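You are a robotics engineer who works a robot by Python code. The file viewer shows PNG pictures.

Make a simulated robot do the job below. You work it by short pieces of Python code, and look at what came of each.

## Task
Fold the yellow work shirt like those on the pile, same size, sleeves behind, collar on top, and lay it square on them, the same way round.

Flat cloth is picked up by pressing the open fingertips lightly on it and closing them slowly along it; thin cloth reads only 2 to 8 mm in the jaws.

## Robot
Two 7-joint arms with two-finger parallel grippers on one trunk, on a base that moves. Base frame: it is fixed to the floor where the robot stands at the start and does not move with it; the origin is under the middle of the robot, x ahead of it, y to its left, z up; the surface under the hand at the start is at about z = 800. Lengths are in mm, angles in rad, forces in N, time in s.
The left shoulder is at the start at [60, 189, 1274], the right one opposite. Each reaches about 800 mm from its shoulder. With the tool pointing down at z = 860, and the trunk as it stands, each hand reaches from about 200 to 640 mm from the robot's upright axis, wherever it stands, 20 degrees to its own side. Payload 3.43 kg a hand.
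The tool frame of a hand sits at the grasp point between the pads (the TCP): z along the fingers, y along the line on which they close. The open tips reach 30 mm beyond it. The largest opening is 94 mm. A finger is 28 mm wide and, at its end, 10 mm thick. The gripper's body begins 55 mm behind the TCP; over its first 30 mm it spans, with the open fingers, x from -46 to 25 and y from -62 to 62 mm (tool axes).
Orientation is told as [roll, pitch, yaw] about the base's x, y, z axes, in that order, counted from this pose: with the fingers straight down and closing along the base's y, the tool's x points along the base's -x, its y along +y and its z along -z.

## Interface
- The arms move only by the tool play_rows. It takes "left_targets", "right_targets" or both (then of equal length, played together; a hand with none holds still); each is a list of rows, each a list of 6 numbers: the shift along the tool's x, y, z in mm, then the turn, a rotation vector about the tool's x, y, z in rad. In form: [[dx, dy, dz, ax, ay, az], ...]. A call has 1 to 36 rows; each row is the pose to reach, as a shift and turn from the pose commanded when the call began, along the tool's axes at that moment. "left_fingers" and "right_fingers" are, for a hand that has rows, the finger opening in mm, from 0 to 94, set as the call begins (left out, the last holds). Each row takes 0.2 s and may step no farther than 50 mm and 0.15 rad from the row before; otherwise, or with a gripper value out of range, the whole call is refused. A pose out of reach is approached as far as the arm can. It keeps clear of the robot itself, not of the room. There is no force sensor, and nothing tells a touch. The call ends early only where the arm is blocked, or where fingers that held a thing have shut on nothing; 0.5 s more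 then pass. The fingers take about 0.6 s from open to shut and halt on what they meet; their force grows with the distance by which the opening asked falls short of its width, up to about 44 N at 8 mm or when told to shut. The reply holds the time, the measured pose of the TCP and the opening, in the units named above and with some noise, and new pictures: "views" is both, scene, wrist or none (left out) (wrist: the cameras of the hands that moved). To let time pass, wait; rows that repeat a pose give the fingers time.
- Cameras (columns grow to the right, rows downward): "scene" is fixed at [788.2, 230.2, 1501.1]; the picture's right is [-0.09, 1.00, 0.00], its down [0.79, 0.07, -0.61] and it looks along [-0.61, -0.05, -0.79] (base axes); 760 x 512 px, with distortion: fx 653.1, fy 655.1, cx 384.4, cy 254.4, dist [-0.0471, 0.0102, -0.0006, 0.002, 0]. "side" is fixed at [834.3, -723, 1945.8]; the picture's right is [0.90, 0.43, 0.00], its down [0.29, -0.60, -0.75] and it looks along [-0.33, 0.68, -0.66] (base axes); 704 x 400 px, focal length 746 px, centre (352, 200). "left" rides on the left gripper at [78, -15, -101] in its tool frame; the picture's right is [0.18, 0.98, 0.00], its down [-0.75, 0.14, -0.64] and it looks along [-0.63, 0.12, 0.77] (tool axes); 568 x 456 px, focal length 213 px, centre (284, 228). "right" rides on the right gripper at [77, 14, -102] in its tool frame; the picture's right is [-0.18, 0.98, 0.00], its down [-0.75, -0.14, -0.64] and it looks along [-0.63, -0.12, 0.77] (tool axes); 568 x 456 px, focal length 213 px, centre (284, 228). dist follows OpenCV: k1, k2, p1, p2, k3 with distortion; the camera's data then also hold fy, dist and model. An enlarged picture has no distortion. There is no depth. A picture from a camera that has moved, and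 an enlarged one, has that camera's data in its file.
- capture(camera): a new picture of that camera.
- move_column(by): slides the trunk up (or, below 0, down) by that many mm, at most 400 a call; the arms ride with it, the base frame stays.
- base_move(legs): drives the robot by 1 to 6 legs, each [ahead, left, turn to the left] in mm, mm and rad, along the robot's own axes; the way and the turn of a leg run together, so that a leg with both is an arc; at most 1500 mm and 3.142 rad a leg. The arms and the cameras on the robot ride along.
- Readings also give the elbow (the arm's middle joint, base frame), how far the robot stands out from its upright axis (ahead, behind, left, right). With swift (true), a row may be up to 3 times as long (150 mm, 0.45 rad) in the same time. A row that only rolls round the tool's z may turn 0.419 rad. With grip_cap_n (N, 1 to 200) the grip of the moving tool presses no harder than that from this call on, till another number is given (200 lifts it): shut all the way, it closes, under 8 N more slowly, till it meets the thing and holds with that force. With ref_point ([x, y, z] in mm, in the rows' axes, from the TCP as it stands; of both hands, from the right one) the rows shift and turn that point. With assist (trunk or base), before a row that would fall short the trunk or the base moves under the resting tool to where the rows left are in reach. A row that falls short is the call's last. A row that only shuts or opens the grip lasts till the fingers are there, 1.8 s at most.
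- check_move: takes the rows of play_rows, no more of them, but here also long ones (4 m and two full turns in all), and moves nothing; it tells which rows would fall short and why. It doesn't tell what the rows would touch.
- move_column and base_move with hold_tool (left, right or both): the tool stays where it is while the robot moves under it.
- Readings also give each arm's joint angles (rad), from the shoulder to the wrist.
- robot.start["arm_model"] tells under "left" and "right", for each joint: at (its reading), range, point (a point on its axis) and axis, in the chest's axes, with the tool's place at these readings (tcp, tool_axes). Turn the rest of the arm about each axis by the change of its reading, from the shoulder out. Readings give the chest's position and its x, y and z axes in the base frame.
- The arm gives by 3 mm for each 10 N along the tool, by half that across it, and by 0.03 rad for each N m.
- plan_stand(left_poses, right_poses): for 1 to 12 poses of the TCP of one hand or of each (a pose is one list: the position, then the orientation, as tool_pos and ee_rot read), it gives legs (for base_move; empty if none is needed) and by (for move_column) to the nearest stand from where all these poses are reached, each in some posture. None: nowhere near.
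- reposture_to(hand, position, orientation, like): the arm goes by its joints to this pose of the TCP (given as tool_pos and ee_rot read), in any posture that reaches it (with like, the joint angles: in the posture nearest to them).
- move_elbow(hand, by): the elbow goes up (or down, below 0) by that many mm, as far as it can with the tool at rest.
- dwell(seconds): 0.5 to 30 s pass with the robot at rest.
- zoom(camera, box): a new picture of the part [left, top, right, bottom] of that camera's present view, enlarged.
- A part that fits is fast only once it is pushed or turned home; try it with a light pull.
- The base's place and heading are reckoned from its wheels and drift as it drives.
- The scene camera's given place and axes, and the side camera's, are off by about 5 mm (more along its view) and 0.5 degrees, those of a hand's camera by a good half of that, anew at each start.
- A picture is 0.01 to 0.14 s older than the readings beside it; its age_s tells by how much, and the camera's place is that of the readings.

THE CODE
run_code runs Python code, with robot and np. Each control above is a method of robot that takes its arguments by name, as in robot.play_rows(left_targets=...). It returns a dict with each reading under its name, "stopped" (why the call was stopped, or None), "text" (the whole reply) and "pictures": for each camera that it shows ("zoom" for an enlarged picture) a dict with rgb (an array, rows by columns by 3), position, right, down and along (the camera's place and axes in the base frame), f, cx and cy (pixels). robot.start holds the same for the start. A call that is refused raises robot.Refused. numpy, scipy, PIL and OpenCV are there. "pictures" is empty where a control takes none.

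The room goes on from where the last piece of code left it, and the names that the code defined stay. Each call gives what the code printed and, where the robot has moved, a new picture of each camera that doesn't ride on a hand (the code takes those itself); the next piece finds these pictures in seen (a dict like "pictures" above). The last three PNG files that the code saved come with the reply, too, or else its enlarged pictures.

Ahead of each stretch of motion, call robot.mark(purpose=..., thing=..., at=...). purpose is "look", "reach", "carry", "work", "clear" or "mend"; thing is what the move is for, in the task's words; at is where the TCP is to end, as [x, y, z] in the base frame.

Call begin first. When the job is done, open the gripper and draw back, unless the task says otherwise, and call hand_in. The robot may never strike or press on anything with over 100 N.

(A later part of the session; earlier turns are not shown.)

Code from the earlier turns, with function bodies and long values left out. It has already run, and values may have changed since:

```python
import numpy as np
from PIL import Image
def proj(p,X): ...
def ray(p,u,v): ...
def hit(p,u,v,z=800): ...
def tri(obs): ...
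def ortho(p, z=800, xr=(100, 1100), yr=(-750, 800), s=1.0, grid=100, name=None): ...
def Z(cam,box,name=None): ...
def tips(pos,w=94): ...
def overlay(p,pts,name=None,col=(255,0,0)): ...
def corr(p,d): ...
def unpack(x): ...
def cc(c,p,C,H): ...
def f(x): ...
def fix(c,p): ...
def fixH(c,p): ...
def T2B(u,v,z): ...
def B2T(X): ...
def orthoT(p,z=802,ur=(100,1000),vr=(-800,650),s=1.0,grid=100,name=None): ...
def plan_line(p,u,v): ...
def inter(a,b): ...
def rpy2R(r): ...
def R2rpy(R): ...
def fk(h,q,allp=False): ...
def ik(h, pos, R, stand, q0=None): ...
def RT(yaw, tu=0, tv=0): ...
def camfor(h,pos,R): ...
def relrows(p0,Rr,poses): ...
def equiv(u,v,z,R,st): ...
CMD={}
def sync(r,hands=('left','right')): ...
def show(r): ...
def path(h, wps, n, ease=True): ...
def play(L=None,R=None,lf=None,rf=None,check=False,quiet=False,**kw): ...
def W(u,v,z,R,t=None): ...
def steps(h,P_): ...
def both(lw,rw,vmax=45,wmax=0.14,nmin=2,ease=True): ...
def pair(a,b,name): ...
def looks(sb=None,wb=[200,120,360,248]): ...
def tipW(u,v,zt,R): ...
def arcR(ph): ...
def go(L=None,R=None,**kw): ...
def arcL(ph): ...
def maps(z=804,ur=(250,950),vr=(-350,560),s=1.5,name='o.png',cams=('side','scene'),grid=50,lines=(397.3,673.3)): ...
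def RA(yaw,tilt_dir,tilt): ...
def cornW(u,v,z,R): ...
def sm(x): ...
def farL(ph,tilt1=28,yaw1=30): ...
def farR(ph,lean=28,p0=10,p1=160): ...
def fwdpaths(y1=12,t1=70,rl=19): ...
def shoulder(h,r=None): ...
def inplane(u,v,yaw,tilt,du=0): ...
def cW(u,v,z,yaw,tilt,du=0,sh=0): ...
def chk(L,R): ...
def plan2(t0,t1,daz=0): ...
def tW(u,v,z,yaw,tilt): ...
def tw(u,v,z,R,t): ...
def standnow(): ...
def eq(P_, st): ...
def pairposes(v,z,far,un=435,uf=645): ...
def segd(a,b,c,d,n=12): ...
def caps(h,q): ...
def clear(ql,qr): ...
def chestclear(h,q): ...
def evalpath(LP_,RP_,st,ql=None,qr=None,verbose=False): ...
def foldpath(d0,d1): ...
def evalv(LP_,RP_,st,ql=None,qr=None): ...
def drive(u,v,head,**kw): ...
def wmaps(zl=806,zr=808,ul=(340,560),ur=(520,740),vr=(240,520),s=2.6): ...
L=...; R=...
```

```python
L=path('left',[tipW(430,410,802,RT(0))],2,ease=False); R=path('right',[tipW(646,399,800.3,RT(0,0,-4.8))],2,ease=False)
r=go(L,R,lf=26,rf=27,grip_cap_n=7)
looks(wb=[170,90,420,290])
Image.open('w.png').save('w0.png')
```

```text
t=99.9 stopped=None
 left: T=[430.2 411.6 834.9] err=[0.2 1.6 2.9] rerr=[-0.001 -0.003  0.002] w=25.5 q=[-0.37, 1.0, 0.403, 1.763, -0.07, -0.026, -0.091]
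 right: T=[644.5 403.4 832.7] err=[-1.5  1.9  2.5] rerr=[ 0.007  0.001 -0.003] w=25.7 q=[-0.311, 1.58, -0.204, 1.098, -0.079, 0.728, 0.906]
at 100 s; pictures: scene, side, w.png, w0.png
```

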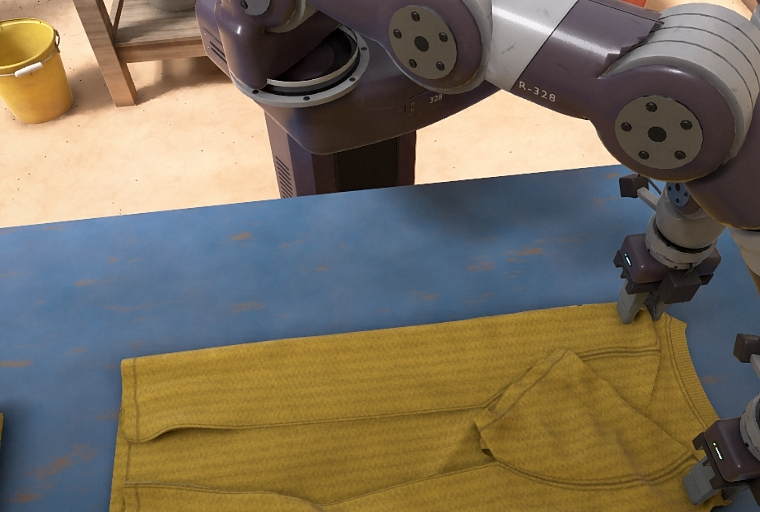

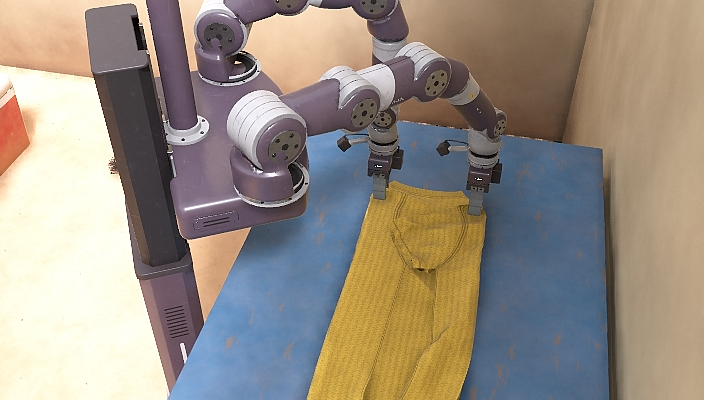

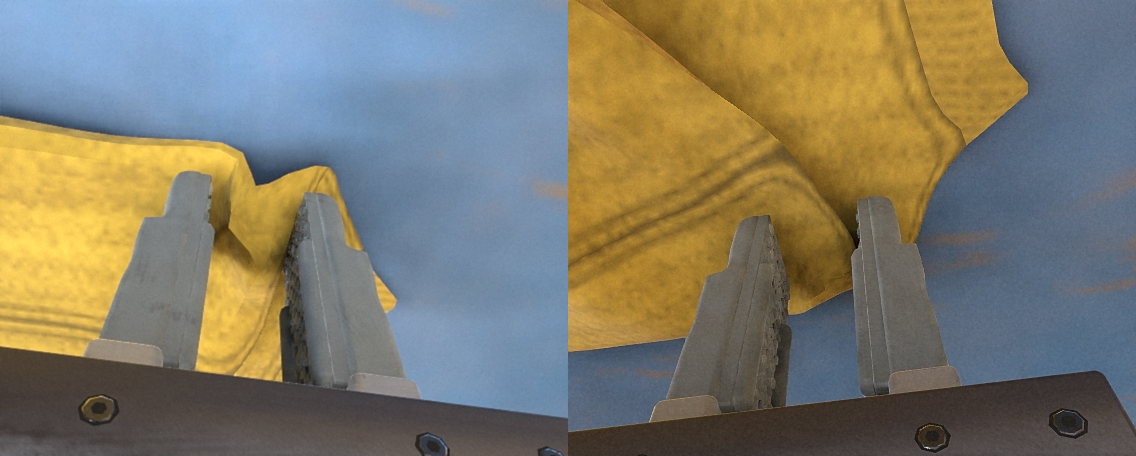

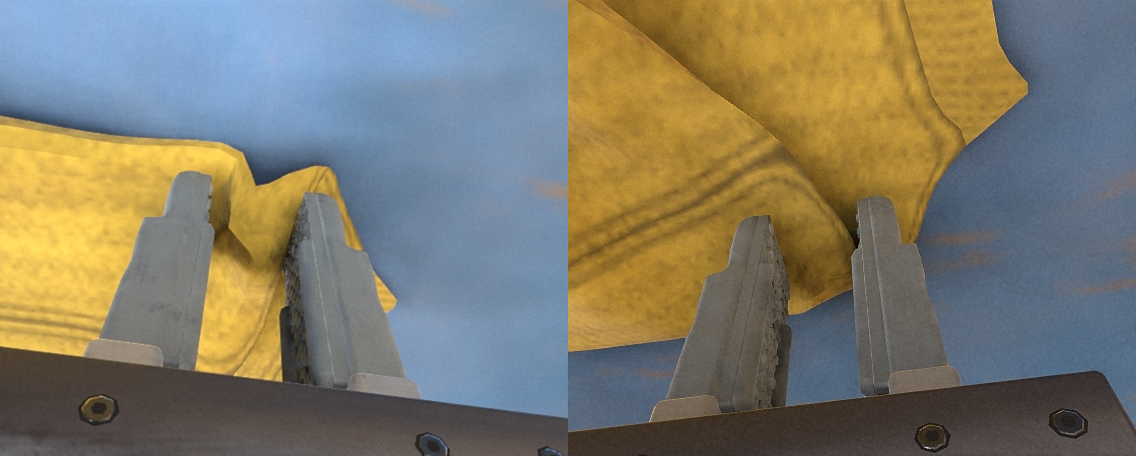

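```python
L=path('left',[tipW(430,400.5,802.5,RT(0))],2,ease=False); R=path('right',[tipW(646,389,800.6,RT(0,0,-5.5))],2,ease=False)
r=go(L+L[-1:]*2,R+R[-1:]*2,lf=0,rf=0,grip_cap_n=30)
looks(wb=[170,90,420,290])
a=Z('side',[360,160,500,240],'z1.png')
# material: left inner 398 told (401 map); right inner 387 told (395.7 map)
vm=132.0
def halfL(ph,rho=None):
    s=np.radians(ph); rho=(400.5-(vm-3))-14*sm(ph/70)
    return tipW(430+2*ph/180,(vm-3)+rho*np.cos(s),805+rho*np.sin(s),RT(0))
def halfR(ph):
    s=np.radians(ph); rho=(389-(vm-8.7))-14*sm(ph/70)
    return tipW(646-2*sm(ph/40),(vm-8.7)+rho*np.cos(s),803+rho*np.sin(s)+2*sm(ph/30),RT(0,0,-5.5*(1-sm(ph/50))))
ph1=[2,6,11,17,24,31,38,45,52,59,66,73,79,84,87]
L=[halfL(p) for p in ph1];R=[halfR(p) for p in ph1]
print(chk(L,R)); evalv(L[::2],R[::2],standnow())
```

```text
t=101.2 stopped=None
 left: T=[430.3 402.4 834.8] err=[0.3 1.9 2.3] rerr=[-0.001 -0.005  0.004] w=3.3 q=[-0.398, 0.997, 0.403, 1.77, -0.066, -0.037, -0.065]
 right: T=[644.1 393.7 833.1] err=[-1.9  1.8  2.6] rerr=[ 0.003 -0.003  0.004] w=4.0 q=[-0.304, 1.553, -0.192, 1.14, -0.101, 0.707, 0.911]
every row is in reach
[430 400 844] err 0 0 clr 53 (4, 5) chest 134 198 [-0.4  1.   0.4  1.8 -0.1 -0.  -0. ] [-0.3  1.6 -0.2  1.1 -0.1  0.7  0.9]
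[430 395 887] err 0 0 clr 52 (4, 5) chest 111 219 [-0.4  0.9  0.4  1.9  0.   0.  -0.2] [-0.3  1.4 -0.2  1.3 -0.1  0.7  0.9]
[430 374 944] err 0 0 clr 51 (4, 5) chest 89 251 [-0.5  0.7  0.3  2.   0.   0.1 -0.1] [-0.3  1.2 -0.2  1.5 -0.1  0.7  0.8]
[430 337 997] err 0 0 clr 50 (4, 5) chest 68 263 [-0.6  0.5  0.3  2.1  0.   0.3  0. ] [-0.2  1.  -0.2  1.7 -0.   0.6  0.7]
[ 431  289 1040] err 0 0 clr 50 (4, 5) chest 44 242 [-0.7  0.4  0.2  2.1  0.   0.4  0.2] [-0.1  0.8 -0.2  1.9 -0.   0.6  0.6]
[ 431  234 1070] err 0 0 clr 49 (4, 5) chest 34 224 [-0.9  0.4  0.2  2.   0.   0.5  0.4] [ 0.   0.7 -0.2  2.  -0.   0.6  0.5]
[ 431  178 1088] err 0 0 clr 35 (3, 2) chest 35 208 [-1.   0.4  0.1  2.   0.   0.6  0.5] [ 0.1  0.6 -0.2  2.1 -0.   0.6  0.4]
[ 431  142 1092] err 0 0 clr 14 (3, 1) chest 37 199 [-1.1  0.5  0.1  1.9  0.   0.7  0.6] [ 0.2  0.6 -0.2  2.1 -0.   0.6  0.3]
at 102 s; pictures: scene, side, w.png, z1.png
```

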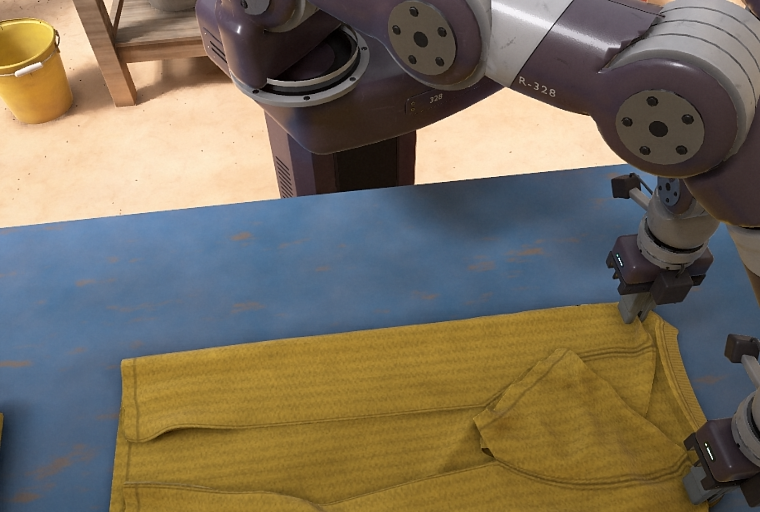

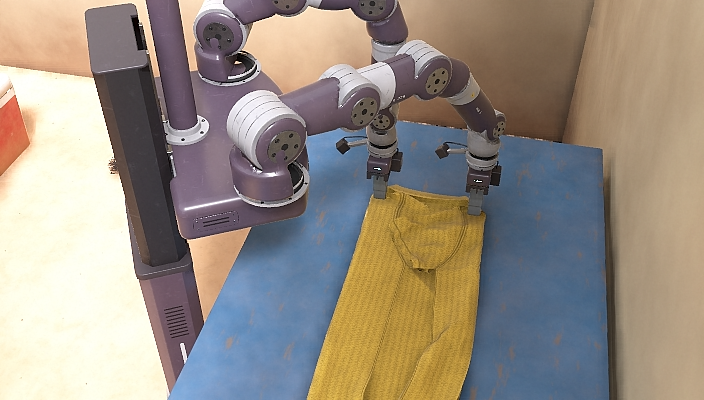

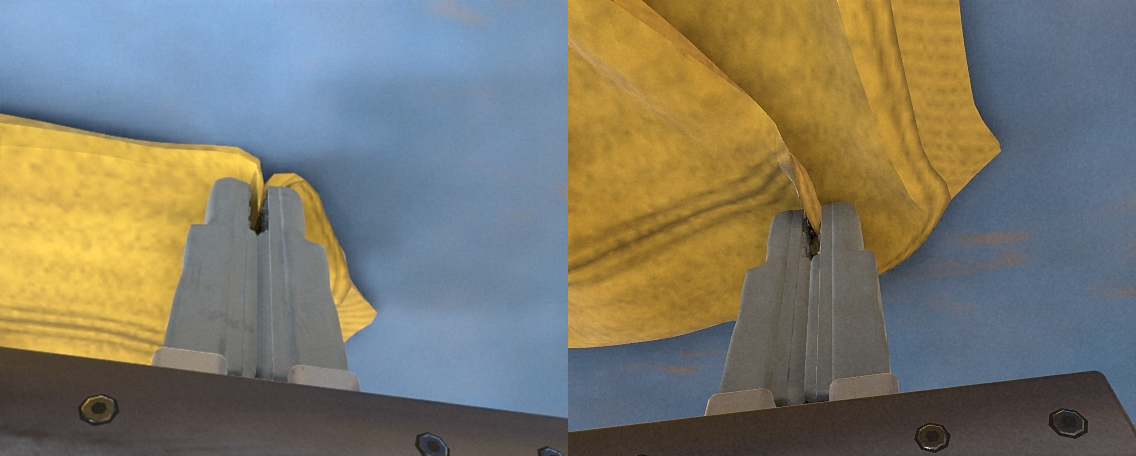

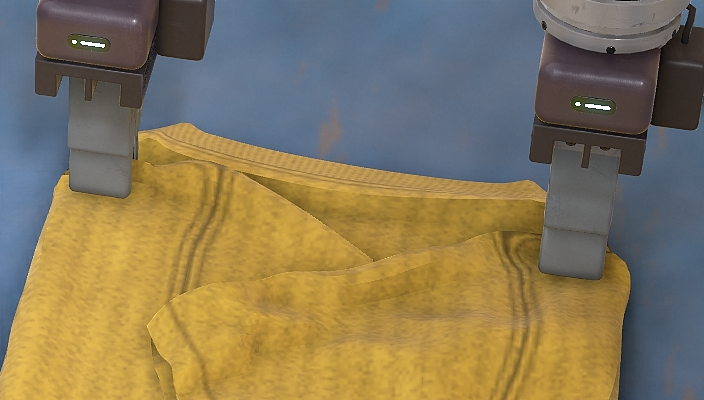

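```python
robot.mark(purpose='work',thing='yellow work shirt, fold the collar half over onto the hem',at=[float(x) for x in T2B(432,-145,848)])
ph1=[2,5,9,14,19,25,31,37,43,49,55,61,67,72,77,81,84]
r=go([halfL(p) for p in ph1],[halfR(p) for p in ph1],views='wrist')
if r:
    pair(r['pictures']['left']['rgb'],r['pictures']['right']['rgb'],'w.png')
    a=Z('side',[290,100,560,400],'z1.png')
```

```text
t=105.8 stopped=None
 left: T=[ 430.7  156.2 1091.2] err=[-0.2  0.2  0.1] rerr=[-0.002 -0.     0.002] w=3.7 q=[-1.093, 0.408, 0.213, 1.852, 0.003, 0.665, 0.56]
 right: T=[ 643.1  149.1 1085.9] err=[-0.9 -0.5  0.6] rerr=[ 0.002  0.002 -0.003] w=4.4 q=[0.204, 0.557, -0.127, 2.124, 0.003, 0.588, 0.328]
at 106 s; pictures: scene, side, w.png, z1.png
```

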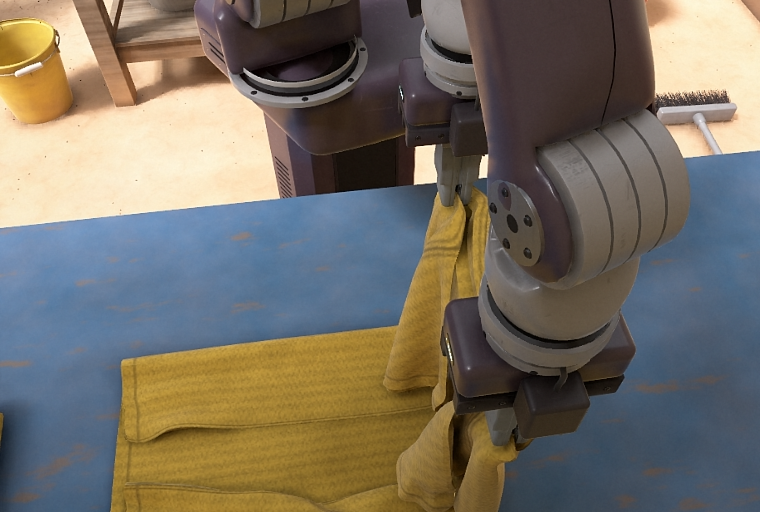

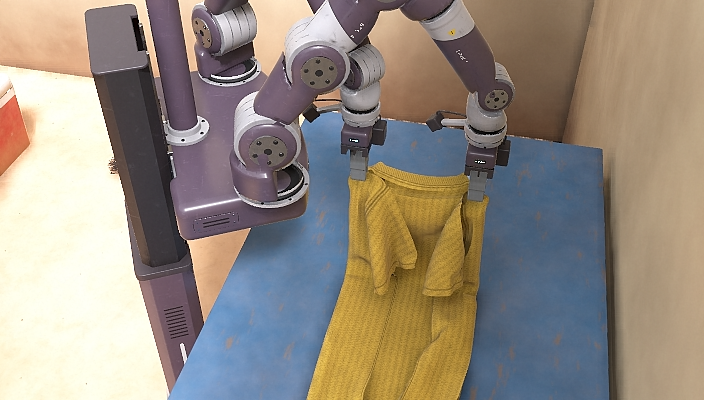

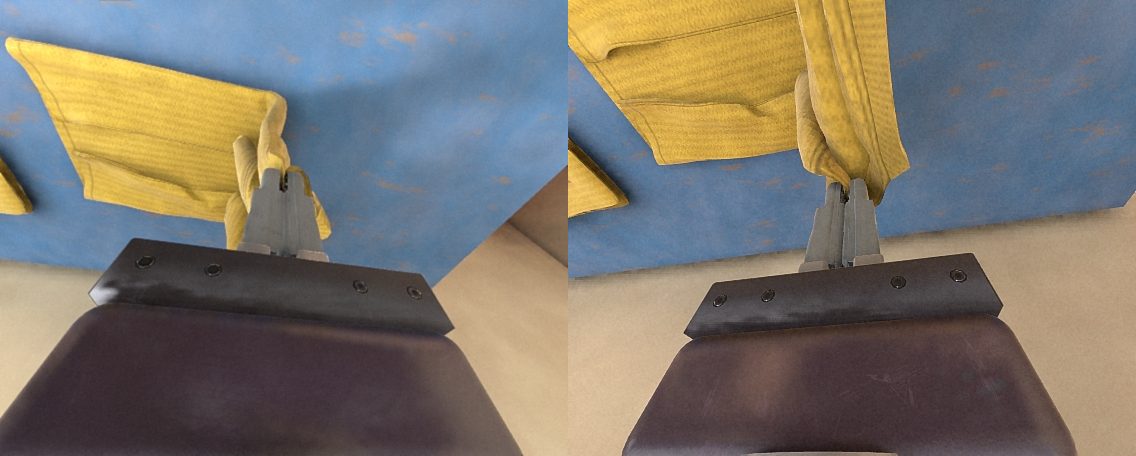

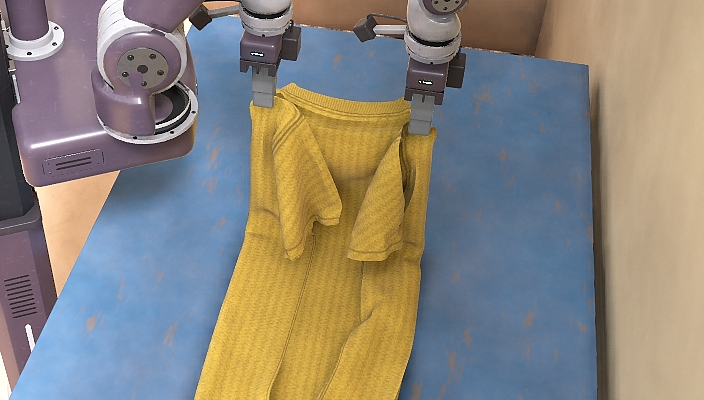

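```python
s=standnow()
r=drive(s[0],s[1]-48,s[2])
s=standnow()
L=[(CMD['left'][0],CMD['left'][1])];R=[(CMD['right'][0],CMD['right'][1])]
evalv(L,R,(152,-128,30.5,s[3]))
r=drive(152,-128,30.5,hold_tool='both')
print(r['text'][-600:])
a=Z('side',[290,150,560,400],'z1.png')
```

```text
t=109.0 stopped=None
 left: T=[ 430.1  108.4 1091.4] err=[0. 0. 0.] rerr=[0. 0. 0.] w=3.7 q=[-1.093, 0.407, 0.213, 1.855, 0.003, 0.663, 0.559]
 right: T=[ 643.   101.8 1085.7] err=[0. 0. 0.] rerr=[0. 0. 0.] w=4.4 q=[0.202, 0.559, -0.127, 2.122, 0.003, 0.588, 0.332]
stand [ 151.7  116.5   30.6 1232.9] stopped None
[ 430  108 1091] err 0 2 clr 48 (4, 5) chest 118 289 [-0.4  0.3  0.3  2.   0.   0.6 -0.1] [-0.3  0.9 -0.2  1.5  0.   0.9  0.8]
t=114.8 stopped=None
 left: T=[ 435.   110.  1091.5] err=[0. 0. 0.] rerr=[0. 0. 0.] w=3.7 q=[-0.401, 0.243, 0.284, 2.049, 0.0, 0.562, -0.129]
 right: T=[ 647.3  103.  1085.9] err=[0. 0. 0.] rerr=[0. 0. 0.] w=4.4 q=[-0.283, 0.929, -0.208, 1.484, -0.002, 0.934, 0.82]
stand [ 156.6 -121.2   30.3 1233.2] stopped None
{'left': array([4.9, 1.6, 0.1]), 'right': array([4.3, 1.3, 0.2])}
, -0.002, 0.222]
left_grip_width: 3.7
left_joint angles: [-0.401, 0.243, 0.284, 2.049, 0.0, 0.562, -0.129]
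left_elbow: [234.1, 142.0, 1507.1]
right_tool_pos: [608.4, 243.9, 1085.9]
right_ee_rot: [0.0, -0.002, 0.216]
right_grip_width: 4.4
right_joint angles: [-0.283, 0.929, -0.208, 1.484, -0.002, 0.934, 0.82]
right_elbow: [485.1, 36.8, 1425.1]
trunk travel left (down, up): [-805.0, 185.0]
robot x, y, heading: [179.6, -83.5, 0.752]
stands out: [590.0, 260.0, 280.0, 270.0]
chest position: [182.0, -85.9, 1233.2]
chest axes: [[0.7303, 0.6831, -0.0019], [-0.6831, 0.7303, 0.0], [0.0014, 0.0014, 1.0]]
at 115 s; pictures: scene, side, z1.png
```

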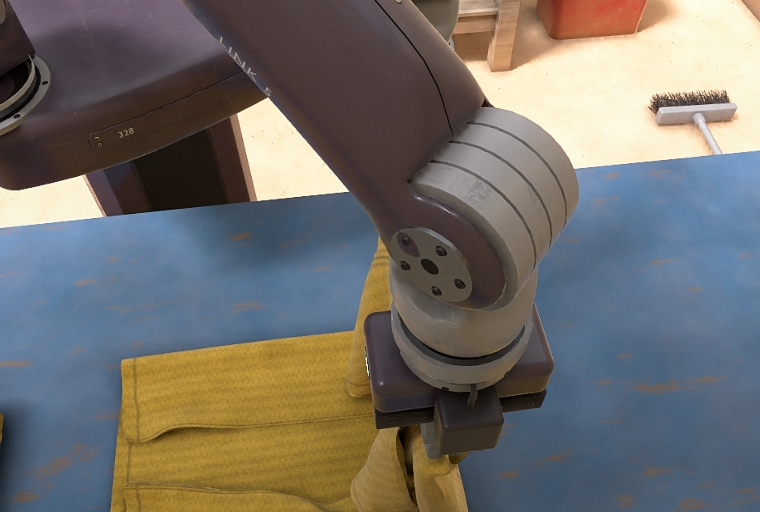

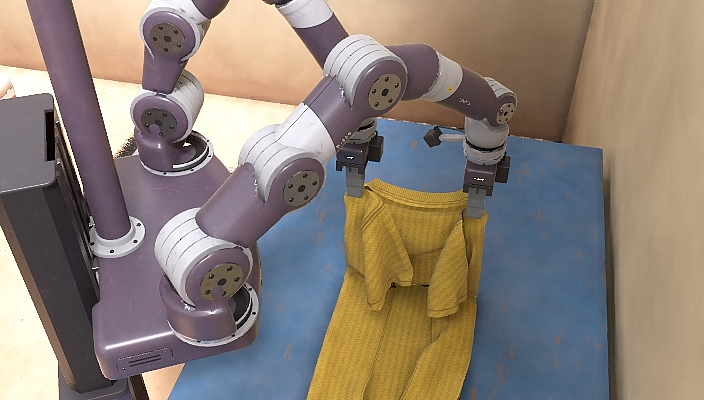

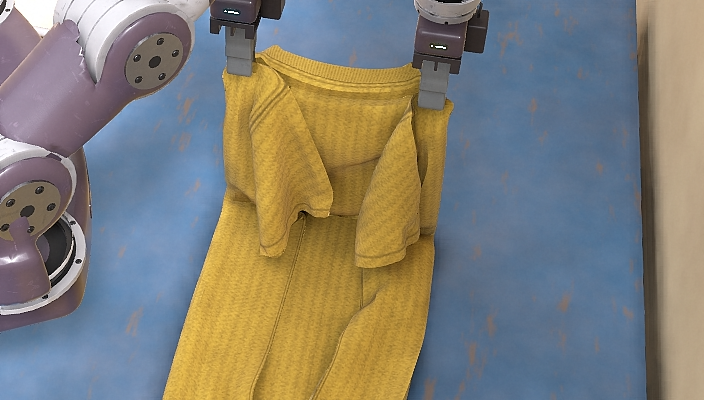

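```python
zl=Z('left',[0,20,200,220]); zr=Z('right',[0,40,200,240]); pair(zl['rgb'],zr['rgb'],'w0.png')
def desc(pts,ul=434,ur=646,dr=-6):
    return [tipW(ul,v,z,RT(0)) for v,z in pts],[tipW(ur,v+dr*min(1,(z-815)/240),z-3*min(1,(z-815)/240),RT(0)) for v,z in pts]
lw,rw=desc([(30,1030),(-40,972),(-90,912)])
L,R=both(lw,rw,vmax=26)
evalv(L[::2],R[::2],standnow())
r=go(L,R,views='wrist')
if r:
    pair(r['pictures']['left']['rgb'],r['pictures']['right']['rgb'],'w.png')
    a=Z('scene',[80,300,500,512],'z1.png')
```

```text
[ 435   98 1088] err 0 0 clr 49 (4, 5) chest 107 289 [-0.4  0.3  0.3  2.   0.   0.6 -0.1] [-0.3  0.9 -0.2  1.5 -0.   0.9  0.8]
[ 434   65 1077] err 0 0 clr 49 (4, 5) chest 85 271 [-0.5  0.3  0.3  2.   0.   0.5  0. ] [-0.2  0.8 -0.2  1.6 -0.   0.8  0.7]
[ 434   26 1058] err 0 0 clr 48 (4, 5) chest 58 251 [-0.7  0.3  0.3  2.   0.   0.5  0.1] [-0.2  0.8 -0.1  1.8 -0.   0.7  0.7]
[ 434  -13 1028] err 0 0 clr 48 (4, 5) chest 33 234 [-0.8  0.4  0.4  2.   0.   0.4  0.2] [-0.1  0.8 -0.1  1.9 -0.   0.6  0.6]
[434 -47 995] err 0 0 clr 48 (4, 5) chest 17 221 [-0.9  0.5  0.4  1.9  0.   0.3  0.3] [-0.   0.8 -0.   1.9 -0.   0.4  0.5]
[434 -73 964] err 0 0 clr 49 (4, 5) chest 5 212 [-0.9  0.6  0.4  1.8  0.   0.3  0.4] [ 0.   0.9  0.   1.9 -0.   0.3  0.5]
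[434 -90 942] err 0 0 clr 48 (3, 2) chest -2 206 [-1.   0.7  0.4  1.8  0.   0.3  0.5] [ 0.1  0.9  0.   1.9 -0.   0.3  0.4]
NOT PLAYED: left hand would fall short: row 12, 13 (row 12: the arm would meet the robot's body; short by 9.0 mm and 0.0 rad; the last pose is in reach with the trunk moved by 100.0 mm; with assist the robot looks for a place from which the rows are in reach)
at 115 s; pictures: scene, side, w0.png
```

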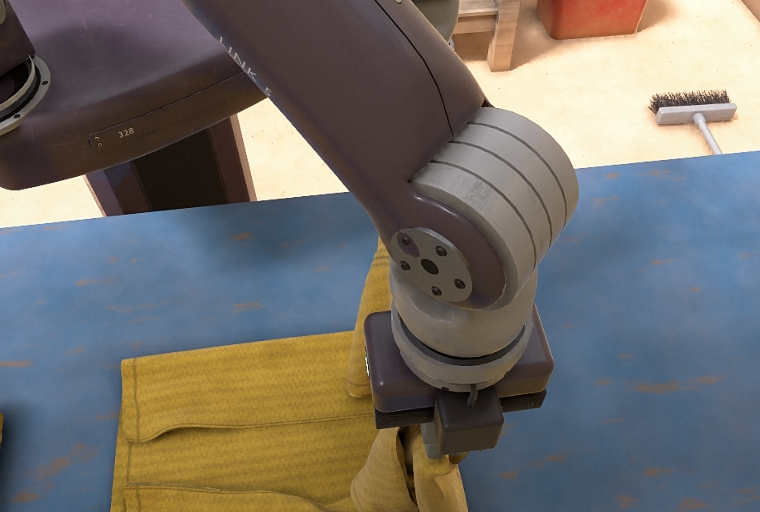

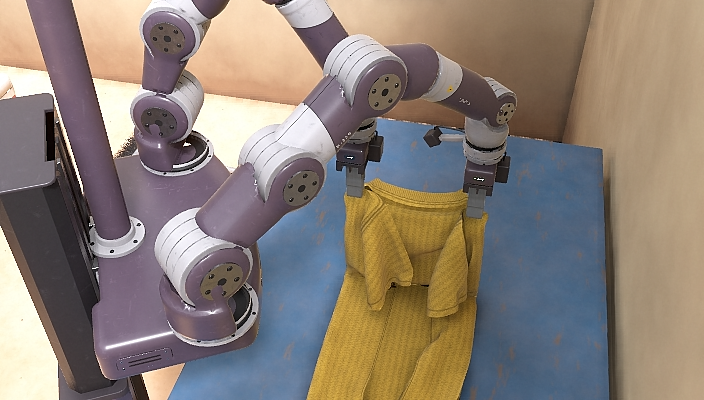

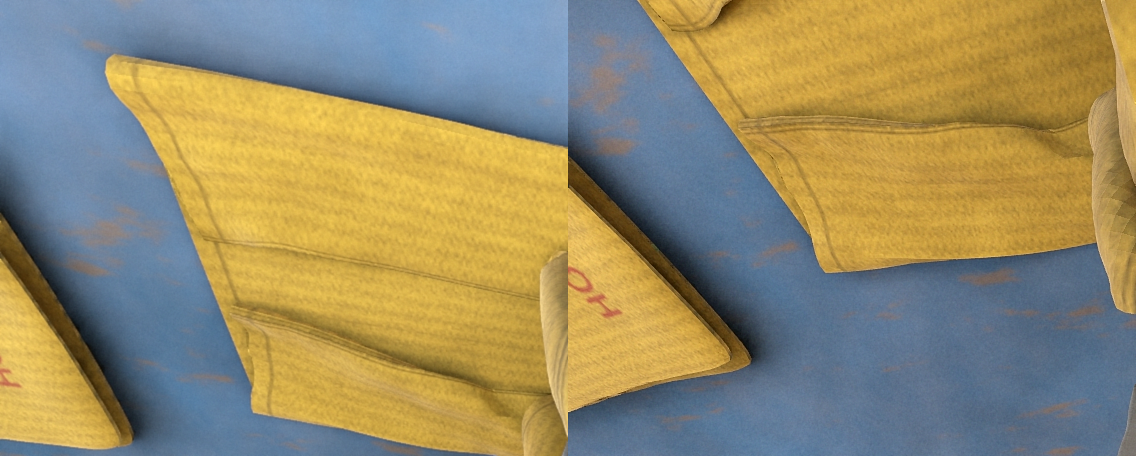

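```python
lz=fix('left',zl); rz=fix('right',zr)
print('left told: near hem corner',B2T(hit(lz,107,58,806)).round(1),'far hem corner',B2T(hit(lz,252,411,806)).round(1))
print('right told: far hem corner',B2T(hit(rz,824-568,272,806)).round(1),'flap corner',B2T(hit(rz,741-568,121,808)).round(1))
S_=fix('scene',robot.capture(camera='scene')['pictures']['scene']); print('map near hem corner',B2T(hit(S_,121,360,806)).round(1),'flap corner',B2T(hit(S_,124,483,808)).round(1))
def desc(pts,ul=434,ur=646,dr=-6):
    return [tipW(ul,v,z,RT(0,t)) for v,z,t in pts],[tipW(ur,v+dr*min(1,(z-815)/240),z-3*min(1,(z-815)/240),RT(0)) for v,z,t in pts]
for t in (-8,-12,-16):
    lw,rw=desc([(30,1030,t/2),(-40,972,t),(-90,912,t),(-128,858,t*.8),(-146,822,t/2)])
    L,R=both(lw,rw,vmax=26); print(t,chk(L,R)[:200],evalpath(L[::2],R[::2],standnow()))
```

```text
left told: near hem corner [ 416.2 -221.5  806. ] far hem corner [ 670.  -219.3  806. ]
right told: far hem corner [ 659.4 -220.   806. ] flap corner [ 557.  -200.3  808. ]
map near hem corner [ 407.3 -217.3  806. ] flap corner [ 557.7 -198.1  808. ]
-8 every row is in reach (np.float64(0.0), np.float64(0.0), np.float64(28.0), np.float64(8.0))
-12 every row is in reach (np.float64(0.0), np.float64(0.0), np.float64(18.0), np.float64(18.0))
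-16 every row is in reach (np.float64(0.0), np.float64(0.0), np.float64(8.0), np.float64(22.0))
at 115 s; pictures: scene, side
```

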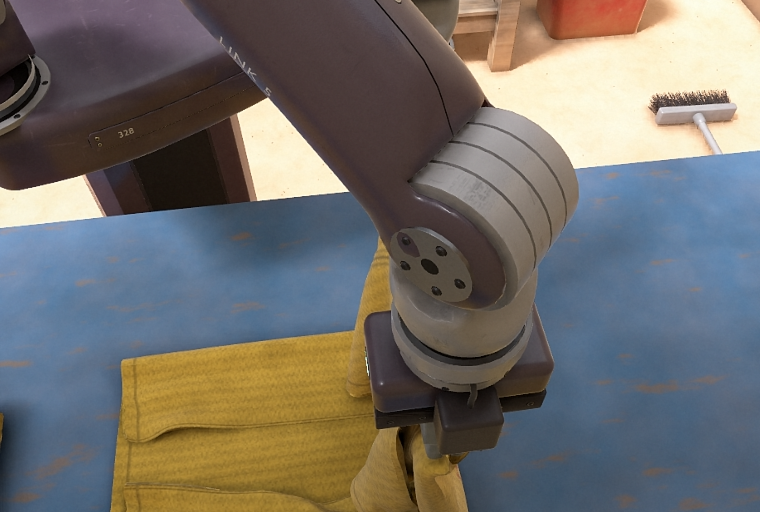

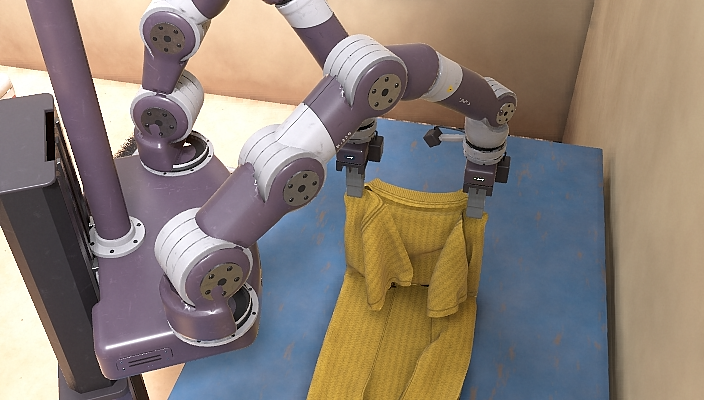

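```python
def desc(pts,ul=437,ur=647):
    return [tipW(ul,v,z,RT(0,t)) for v,z,t in pts],[tipW(ur,v+dv,z+dz,RT(0)) for (v,z,t),(dv,dz) in zip(pts,[(-3,-4),(0,-2),(3,0),(5,0),(6,0)])]
lw,rw=desc([(30,1030,-5),(-40,972,-10),(-90,912,-10),(-124,864,-8)])
L,R=both(lw,rw,vmax=26)
r=go(L,R,views='wrist')
if r:
    pair(r['pictures']['left']['rgb'],r['pictures']['right']['rgb'],'w.png')
    a=Z('scene',[80,300,500,512],'z1.png')
    maps(ur=(330,760),vr=(-300,250),s=2,cams=('side','scene'),lines=(407,679),z=812)
```

```text
t=119.0 stopped=None
 left: T=[ 441.3 -124.5  893.5] err=[ 0.1 -0.5 -0.2] rerr=[-0.001  0.002 -0.001] w=3.7 q=[-1.025, 0.908, 0.368, 1.552, 0.155, 0.442, 0.347]
 right: T=[ 647.1 -119.5  894.2] err=[ 0.1 -0.5  0.2] rerr=[0.003 0.003 0.002] w=4.4 q=[0.145, 0.983, 0.126, 1.866, 0.023, 0.166, 0.36]
at 119 s; pictures: scene, side, w.png, z1.png, o.png
```

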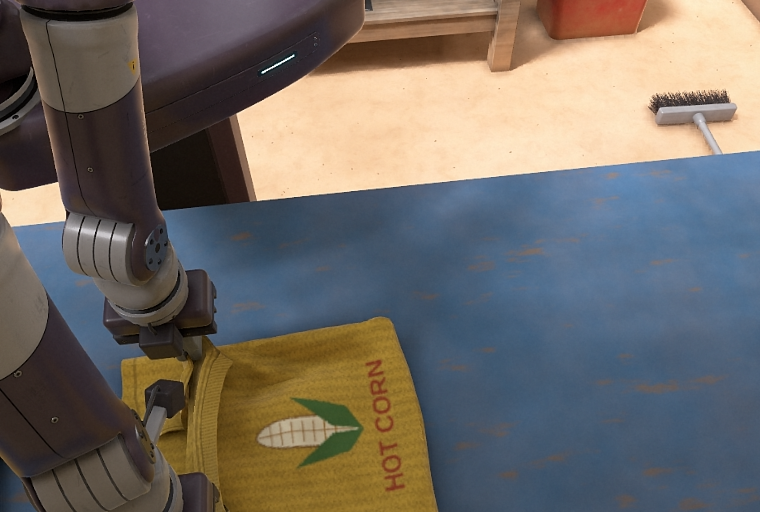

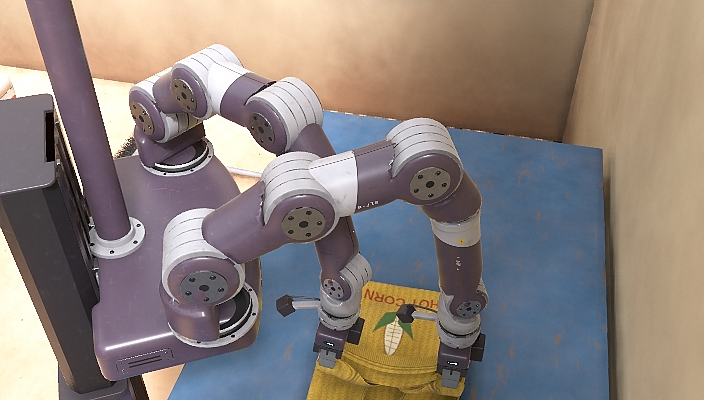

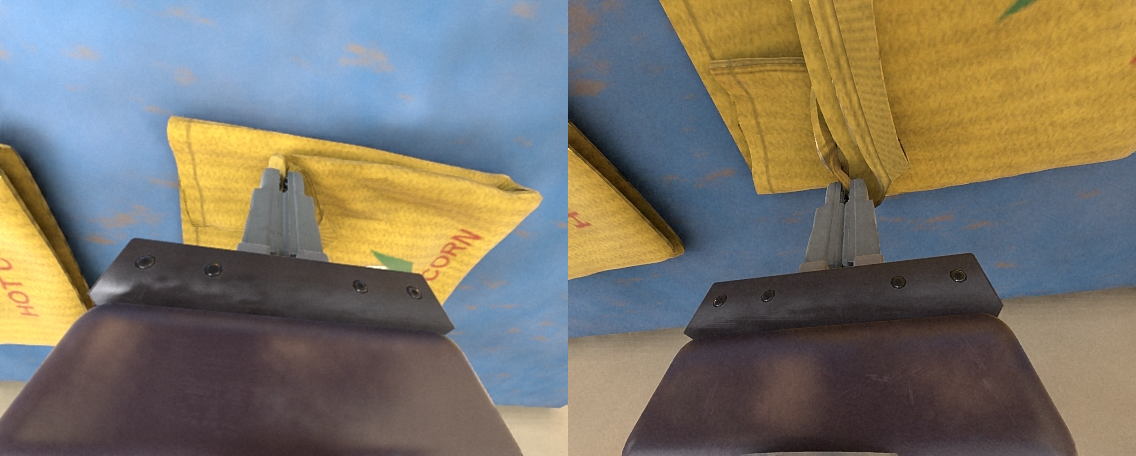

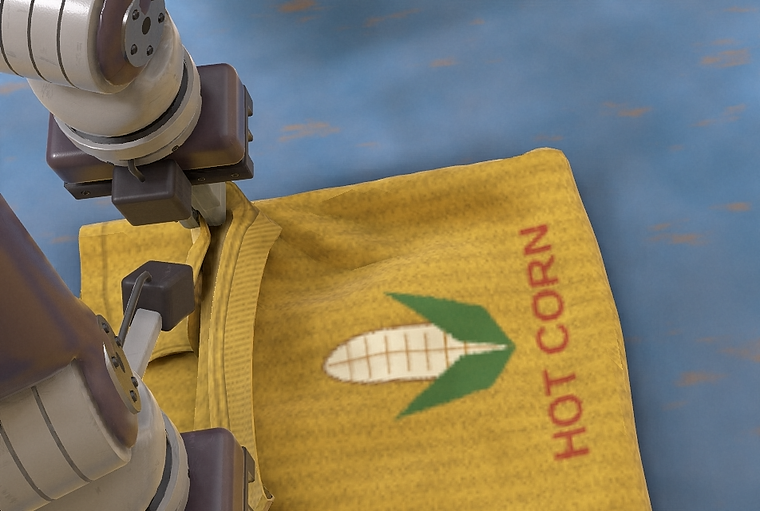

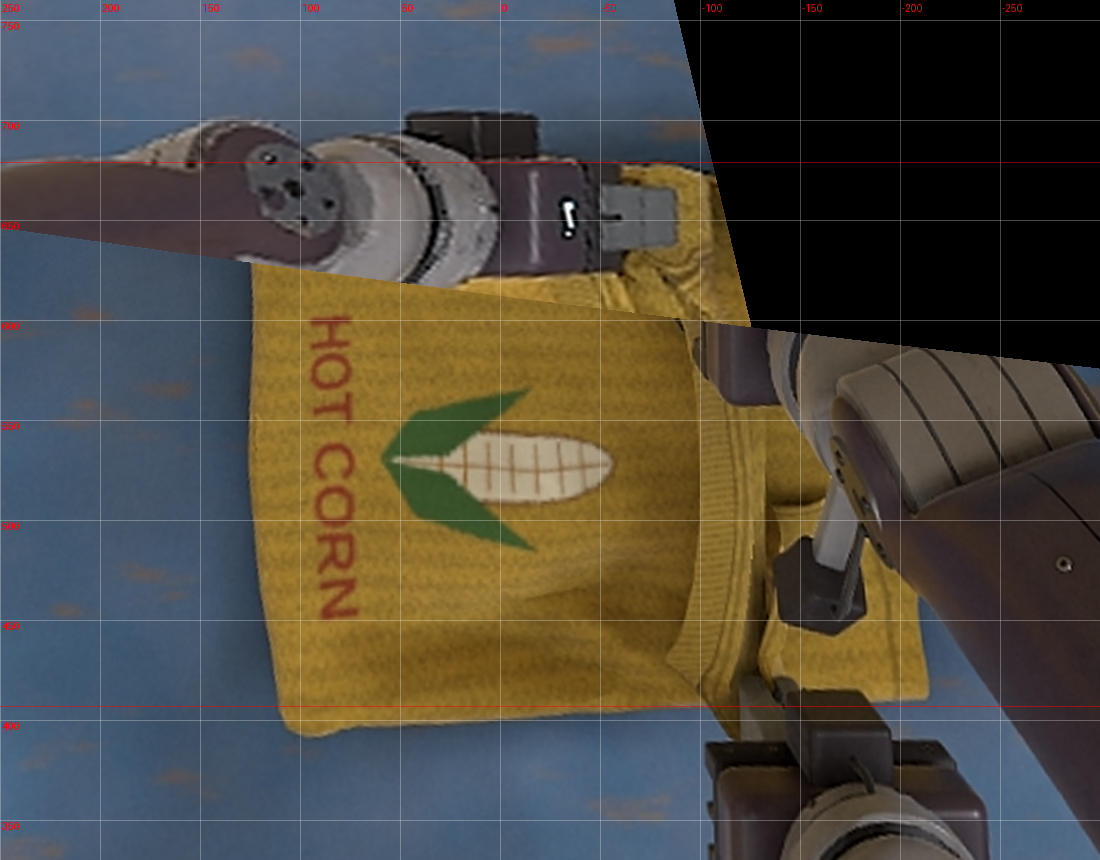

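```python
L,R=both([tipW(437,-139,842,RT(0,-5)),tipW(437,-144,826,RT(0,-2))],[tipW(647,-137,842,RT(0)),tipW(647,-142,826,RT(0))],vmax=14)
r=go(L,R)
if r:
    robot.mark(purpose='work',thing='yellow work shirt, let go and stroke the collar flat',at=[float(x) for x in T2B(440,-240,856)])
    L=path('left',[tipW(437,-142,829,RT(0,0))],4);R=path('right',[tipW(647,-140,829,RT(0))],4)
    r=go(L,R,lf=94,rf=94,views='wrist')
    looks(wb=[130,0,450,257])
    a=Z('scene',[60,310,420,512],'z1.png')
```

```text
t=120.3 stopped=None
 left: T=[ 438.  -144.8  856.4] err=[-0.1 -0.8  0.4] rerr=[-0.003  0.003 -0.003] w=3.7 q=[-1.098, 0.984, 0.401, 1.515, 0.077, 0.271, 0.49]
 right: T=[ 647.  -143.2  856.4] err=[-0.  -1.2  0.4] rerr=[0.004 0.004 0.004] w=4.4 q=[0.206, 1.073, 0.162, 1.813, 0.049, 0.093, 0.272]
t=121.7 stopped=None
 left: T=[ 437.2 -142.5  859.6] err=[ 0.2 -0.5  0.6] rerr=[-0.003 -0.003 -0.003] w=93.9 q=[-1.105, 0.955, 0.419, 1.552, 0.01, 0.211, 0.562]
 right: T=[ 647.6 -140.4  858.6] err=[ 0.6 -0.4 -0.4] rerr=[-0.002  0.002  0.004] w=93.5 q=[0.195, 1.072, 0.154, 1.815, -0.016, 0.103, 0.346]
at 122 s; pictures: scene, side, w.png, z1.png
```

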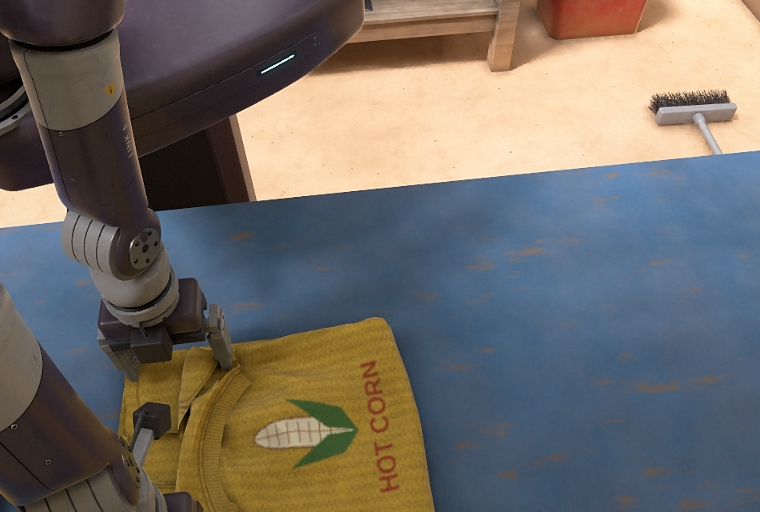

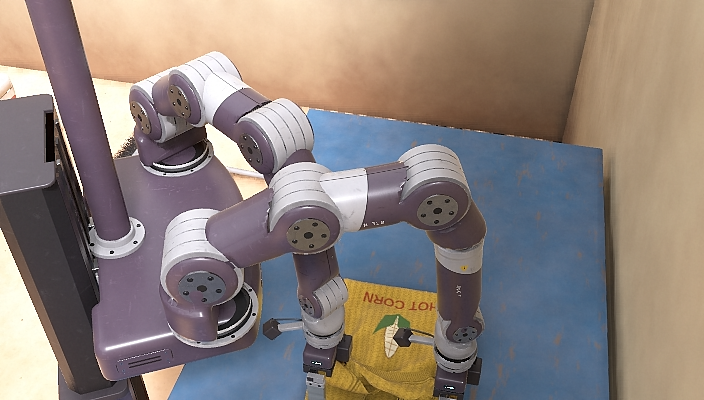

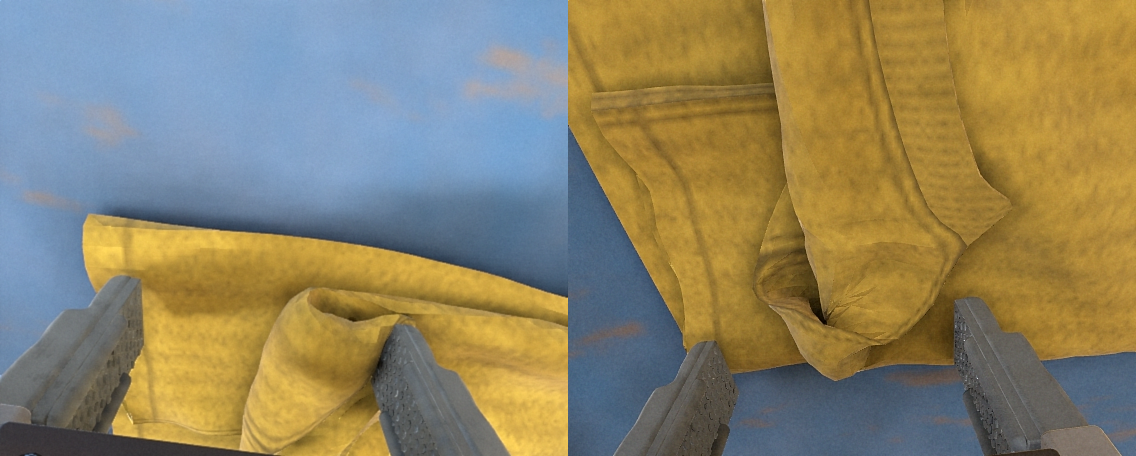

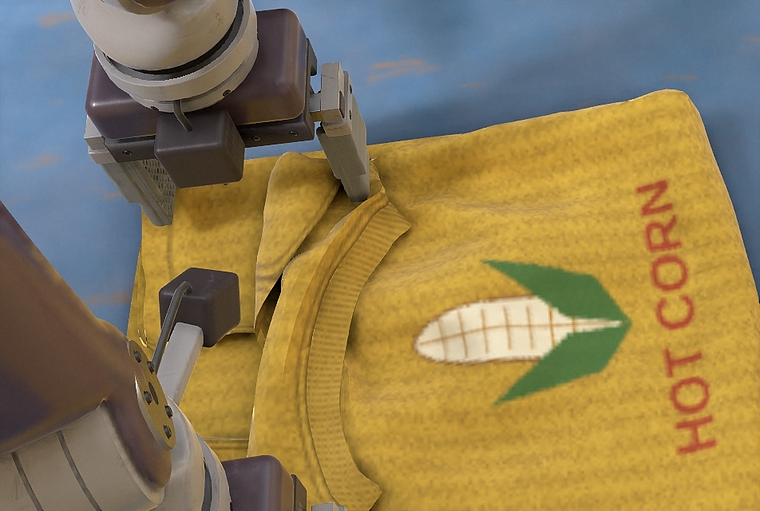

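```python
def rel2T(x,y,st):
    h=np.radians(st[2]); return st[0]+x*np.cos(h)-y*np.sin(h), st[1]+x*np.sin(h)+y*np.cos(h)
s=standnow()
ul,vl=rel2T(365,70,s); ur,vr=rel2T(345,-150,s); print(ul,vl,ur,vr)
robot.mark(purpose='reach',thing='yellow work shirt, turned-back collar',at=[float(x) for x in T2B(620,-45,855)])
L,R=both([tw(439,-138,872,RT(0),0.2),tw(450,-20,915,RT(15),0.6),tw(ul,vl,935,RT(30),1)],[tw(647,-140,872,RT(0),0.2),tw(620,-130,925,RT(12),0.6),tw(ur,vr,965,RT(30),1)],vmax=42)
print(evalpath(L,R,s))
r=go(L,R,lf=8,rf=8,grip_cap_n=200) if False else None
print(chk(L,R))
```

```text
436.51790422986346 123.30889104885803 530.1986774038336 -76.75088186295743
(np.float64(0.0), np.float64(0.0), np.float64(26.0), np.float64(0.0))
every row is in reach
at 122 s; pictures: scene, side
```

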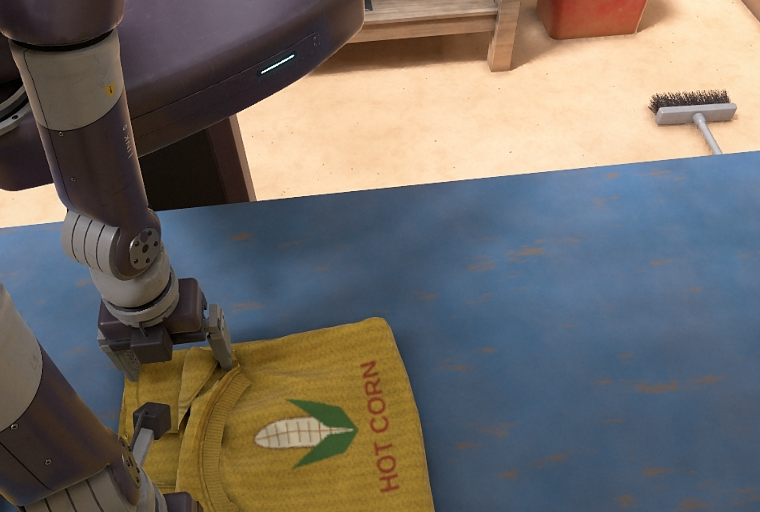

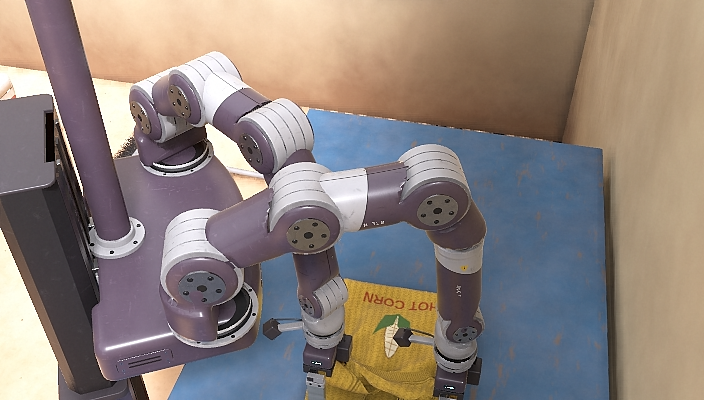

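```python
r=go(L,R)
if r:
    A5={h:robot.capture(camera=h)['pictures'][h] for h in('left','right')}
    r=drive(148,-10,-30)
    A6={h:robot.capture(camera=h)['pictures'][h] for h in('left','right')}
    pair(A5['left']['rgb'],A5['right']['rgb'],'w0.png'); pair(A6['left']['rgb'],A6['right']['rgb'],'w.png')
    a=Z('scene',[60,310,440,512],'z1.png')
```

```text
t=124.7 stopped=None
 left: T=[436.5 122.4 965.3] err=[-0.  -0.9  0.3] rerr=[ 0.001 -0.001 -0.   ] w=93.9 q=[-0.361, 0.529, 0.468, 1.922, 0.002, 0.22, 0.356]
 right: T=[530.  -77.4 995. ] err=[-0.2 -0.6  0. ] rerr=[-0.005 -0.002 -0.002] w=93.5 q=[-0.15, 0.55, 0.182, 2.265, -0.037, 0.145, 0.194]
t=127.7 stopped=None
 left: T=[ 501.5 -142.3  965.2] err=[0. 0. 0.] rerr=[0. 0. 0.] w=93.9 q=[-0.363, 0.531, 0.468, 1.922, -0.003, 0.22, 0.361]
 right: T=[ 369.8 -319.2  995.2] err=[0. 0. 0.] rerr=[0. 0. 0.] w=93.5 q=[-0.15, 0.552, 0.18, 2.264, -0.028, 0.147, 0.185]
stand [ 150.6  -12.4  -31.4 1233.1] stopped None
at 128 s; pictures: scene, side, w0.png, w.png, z1.png
```

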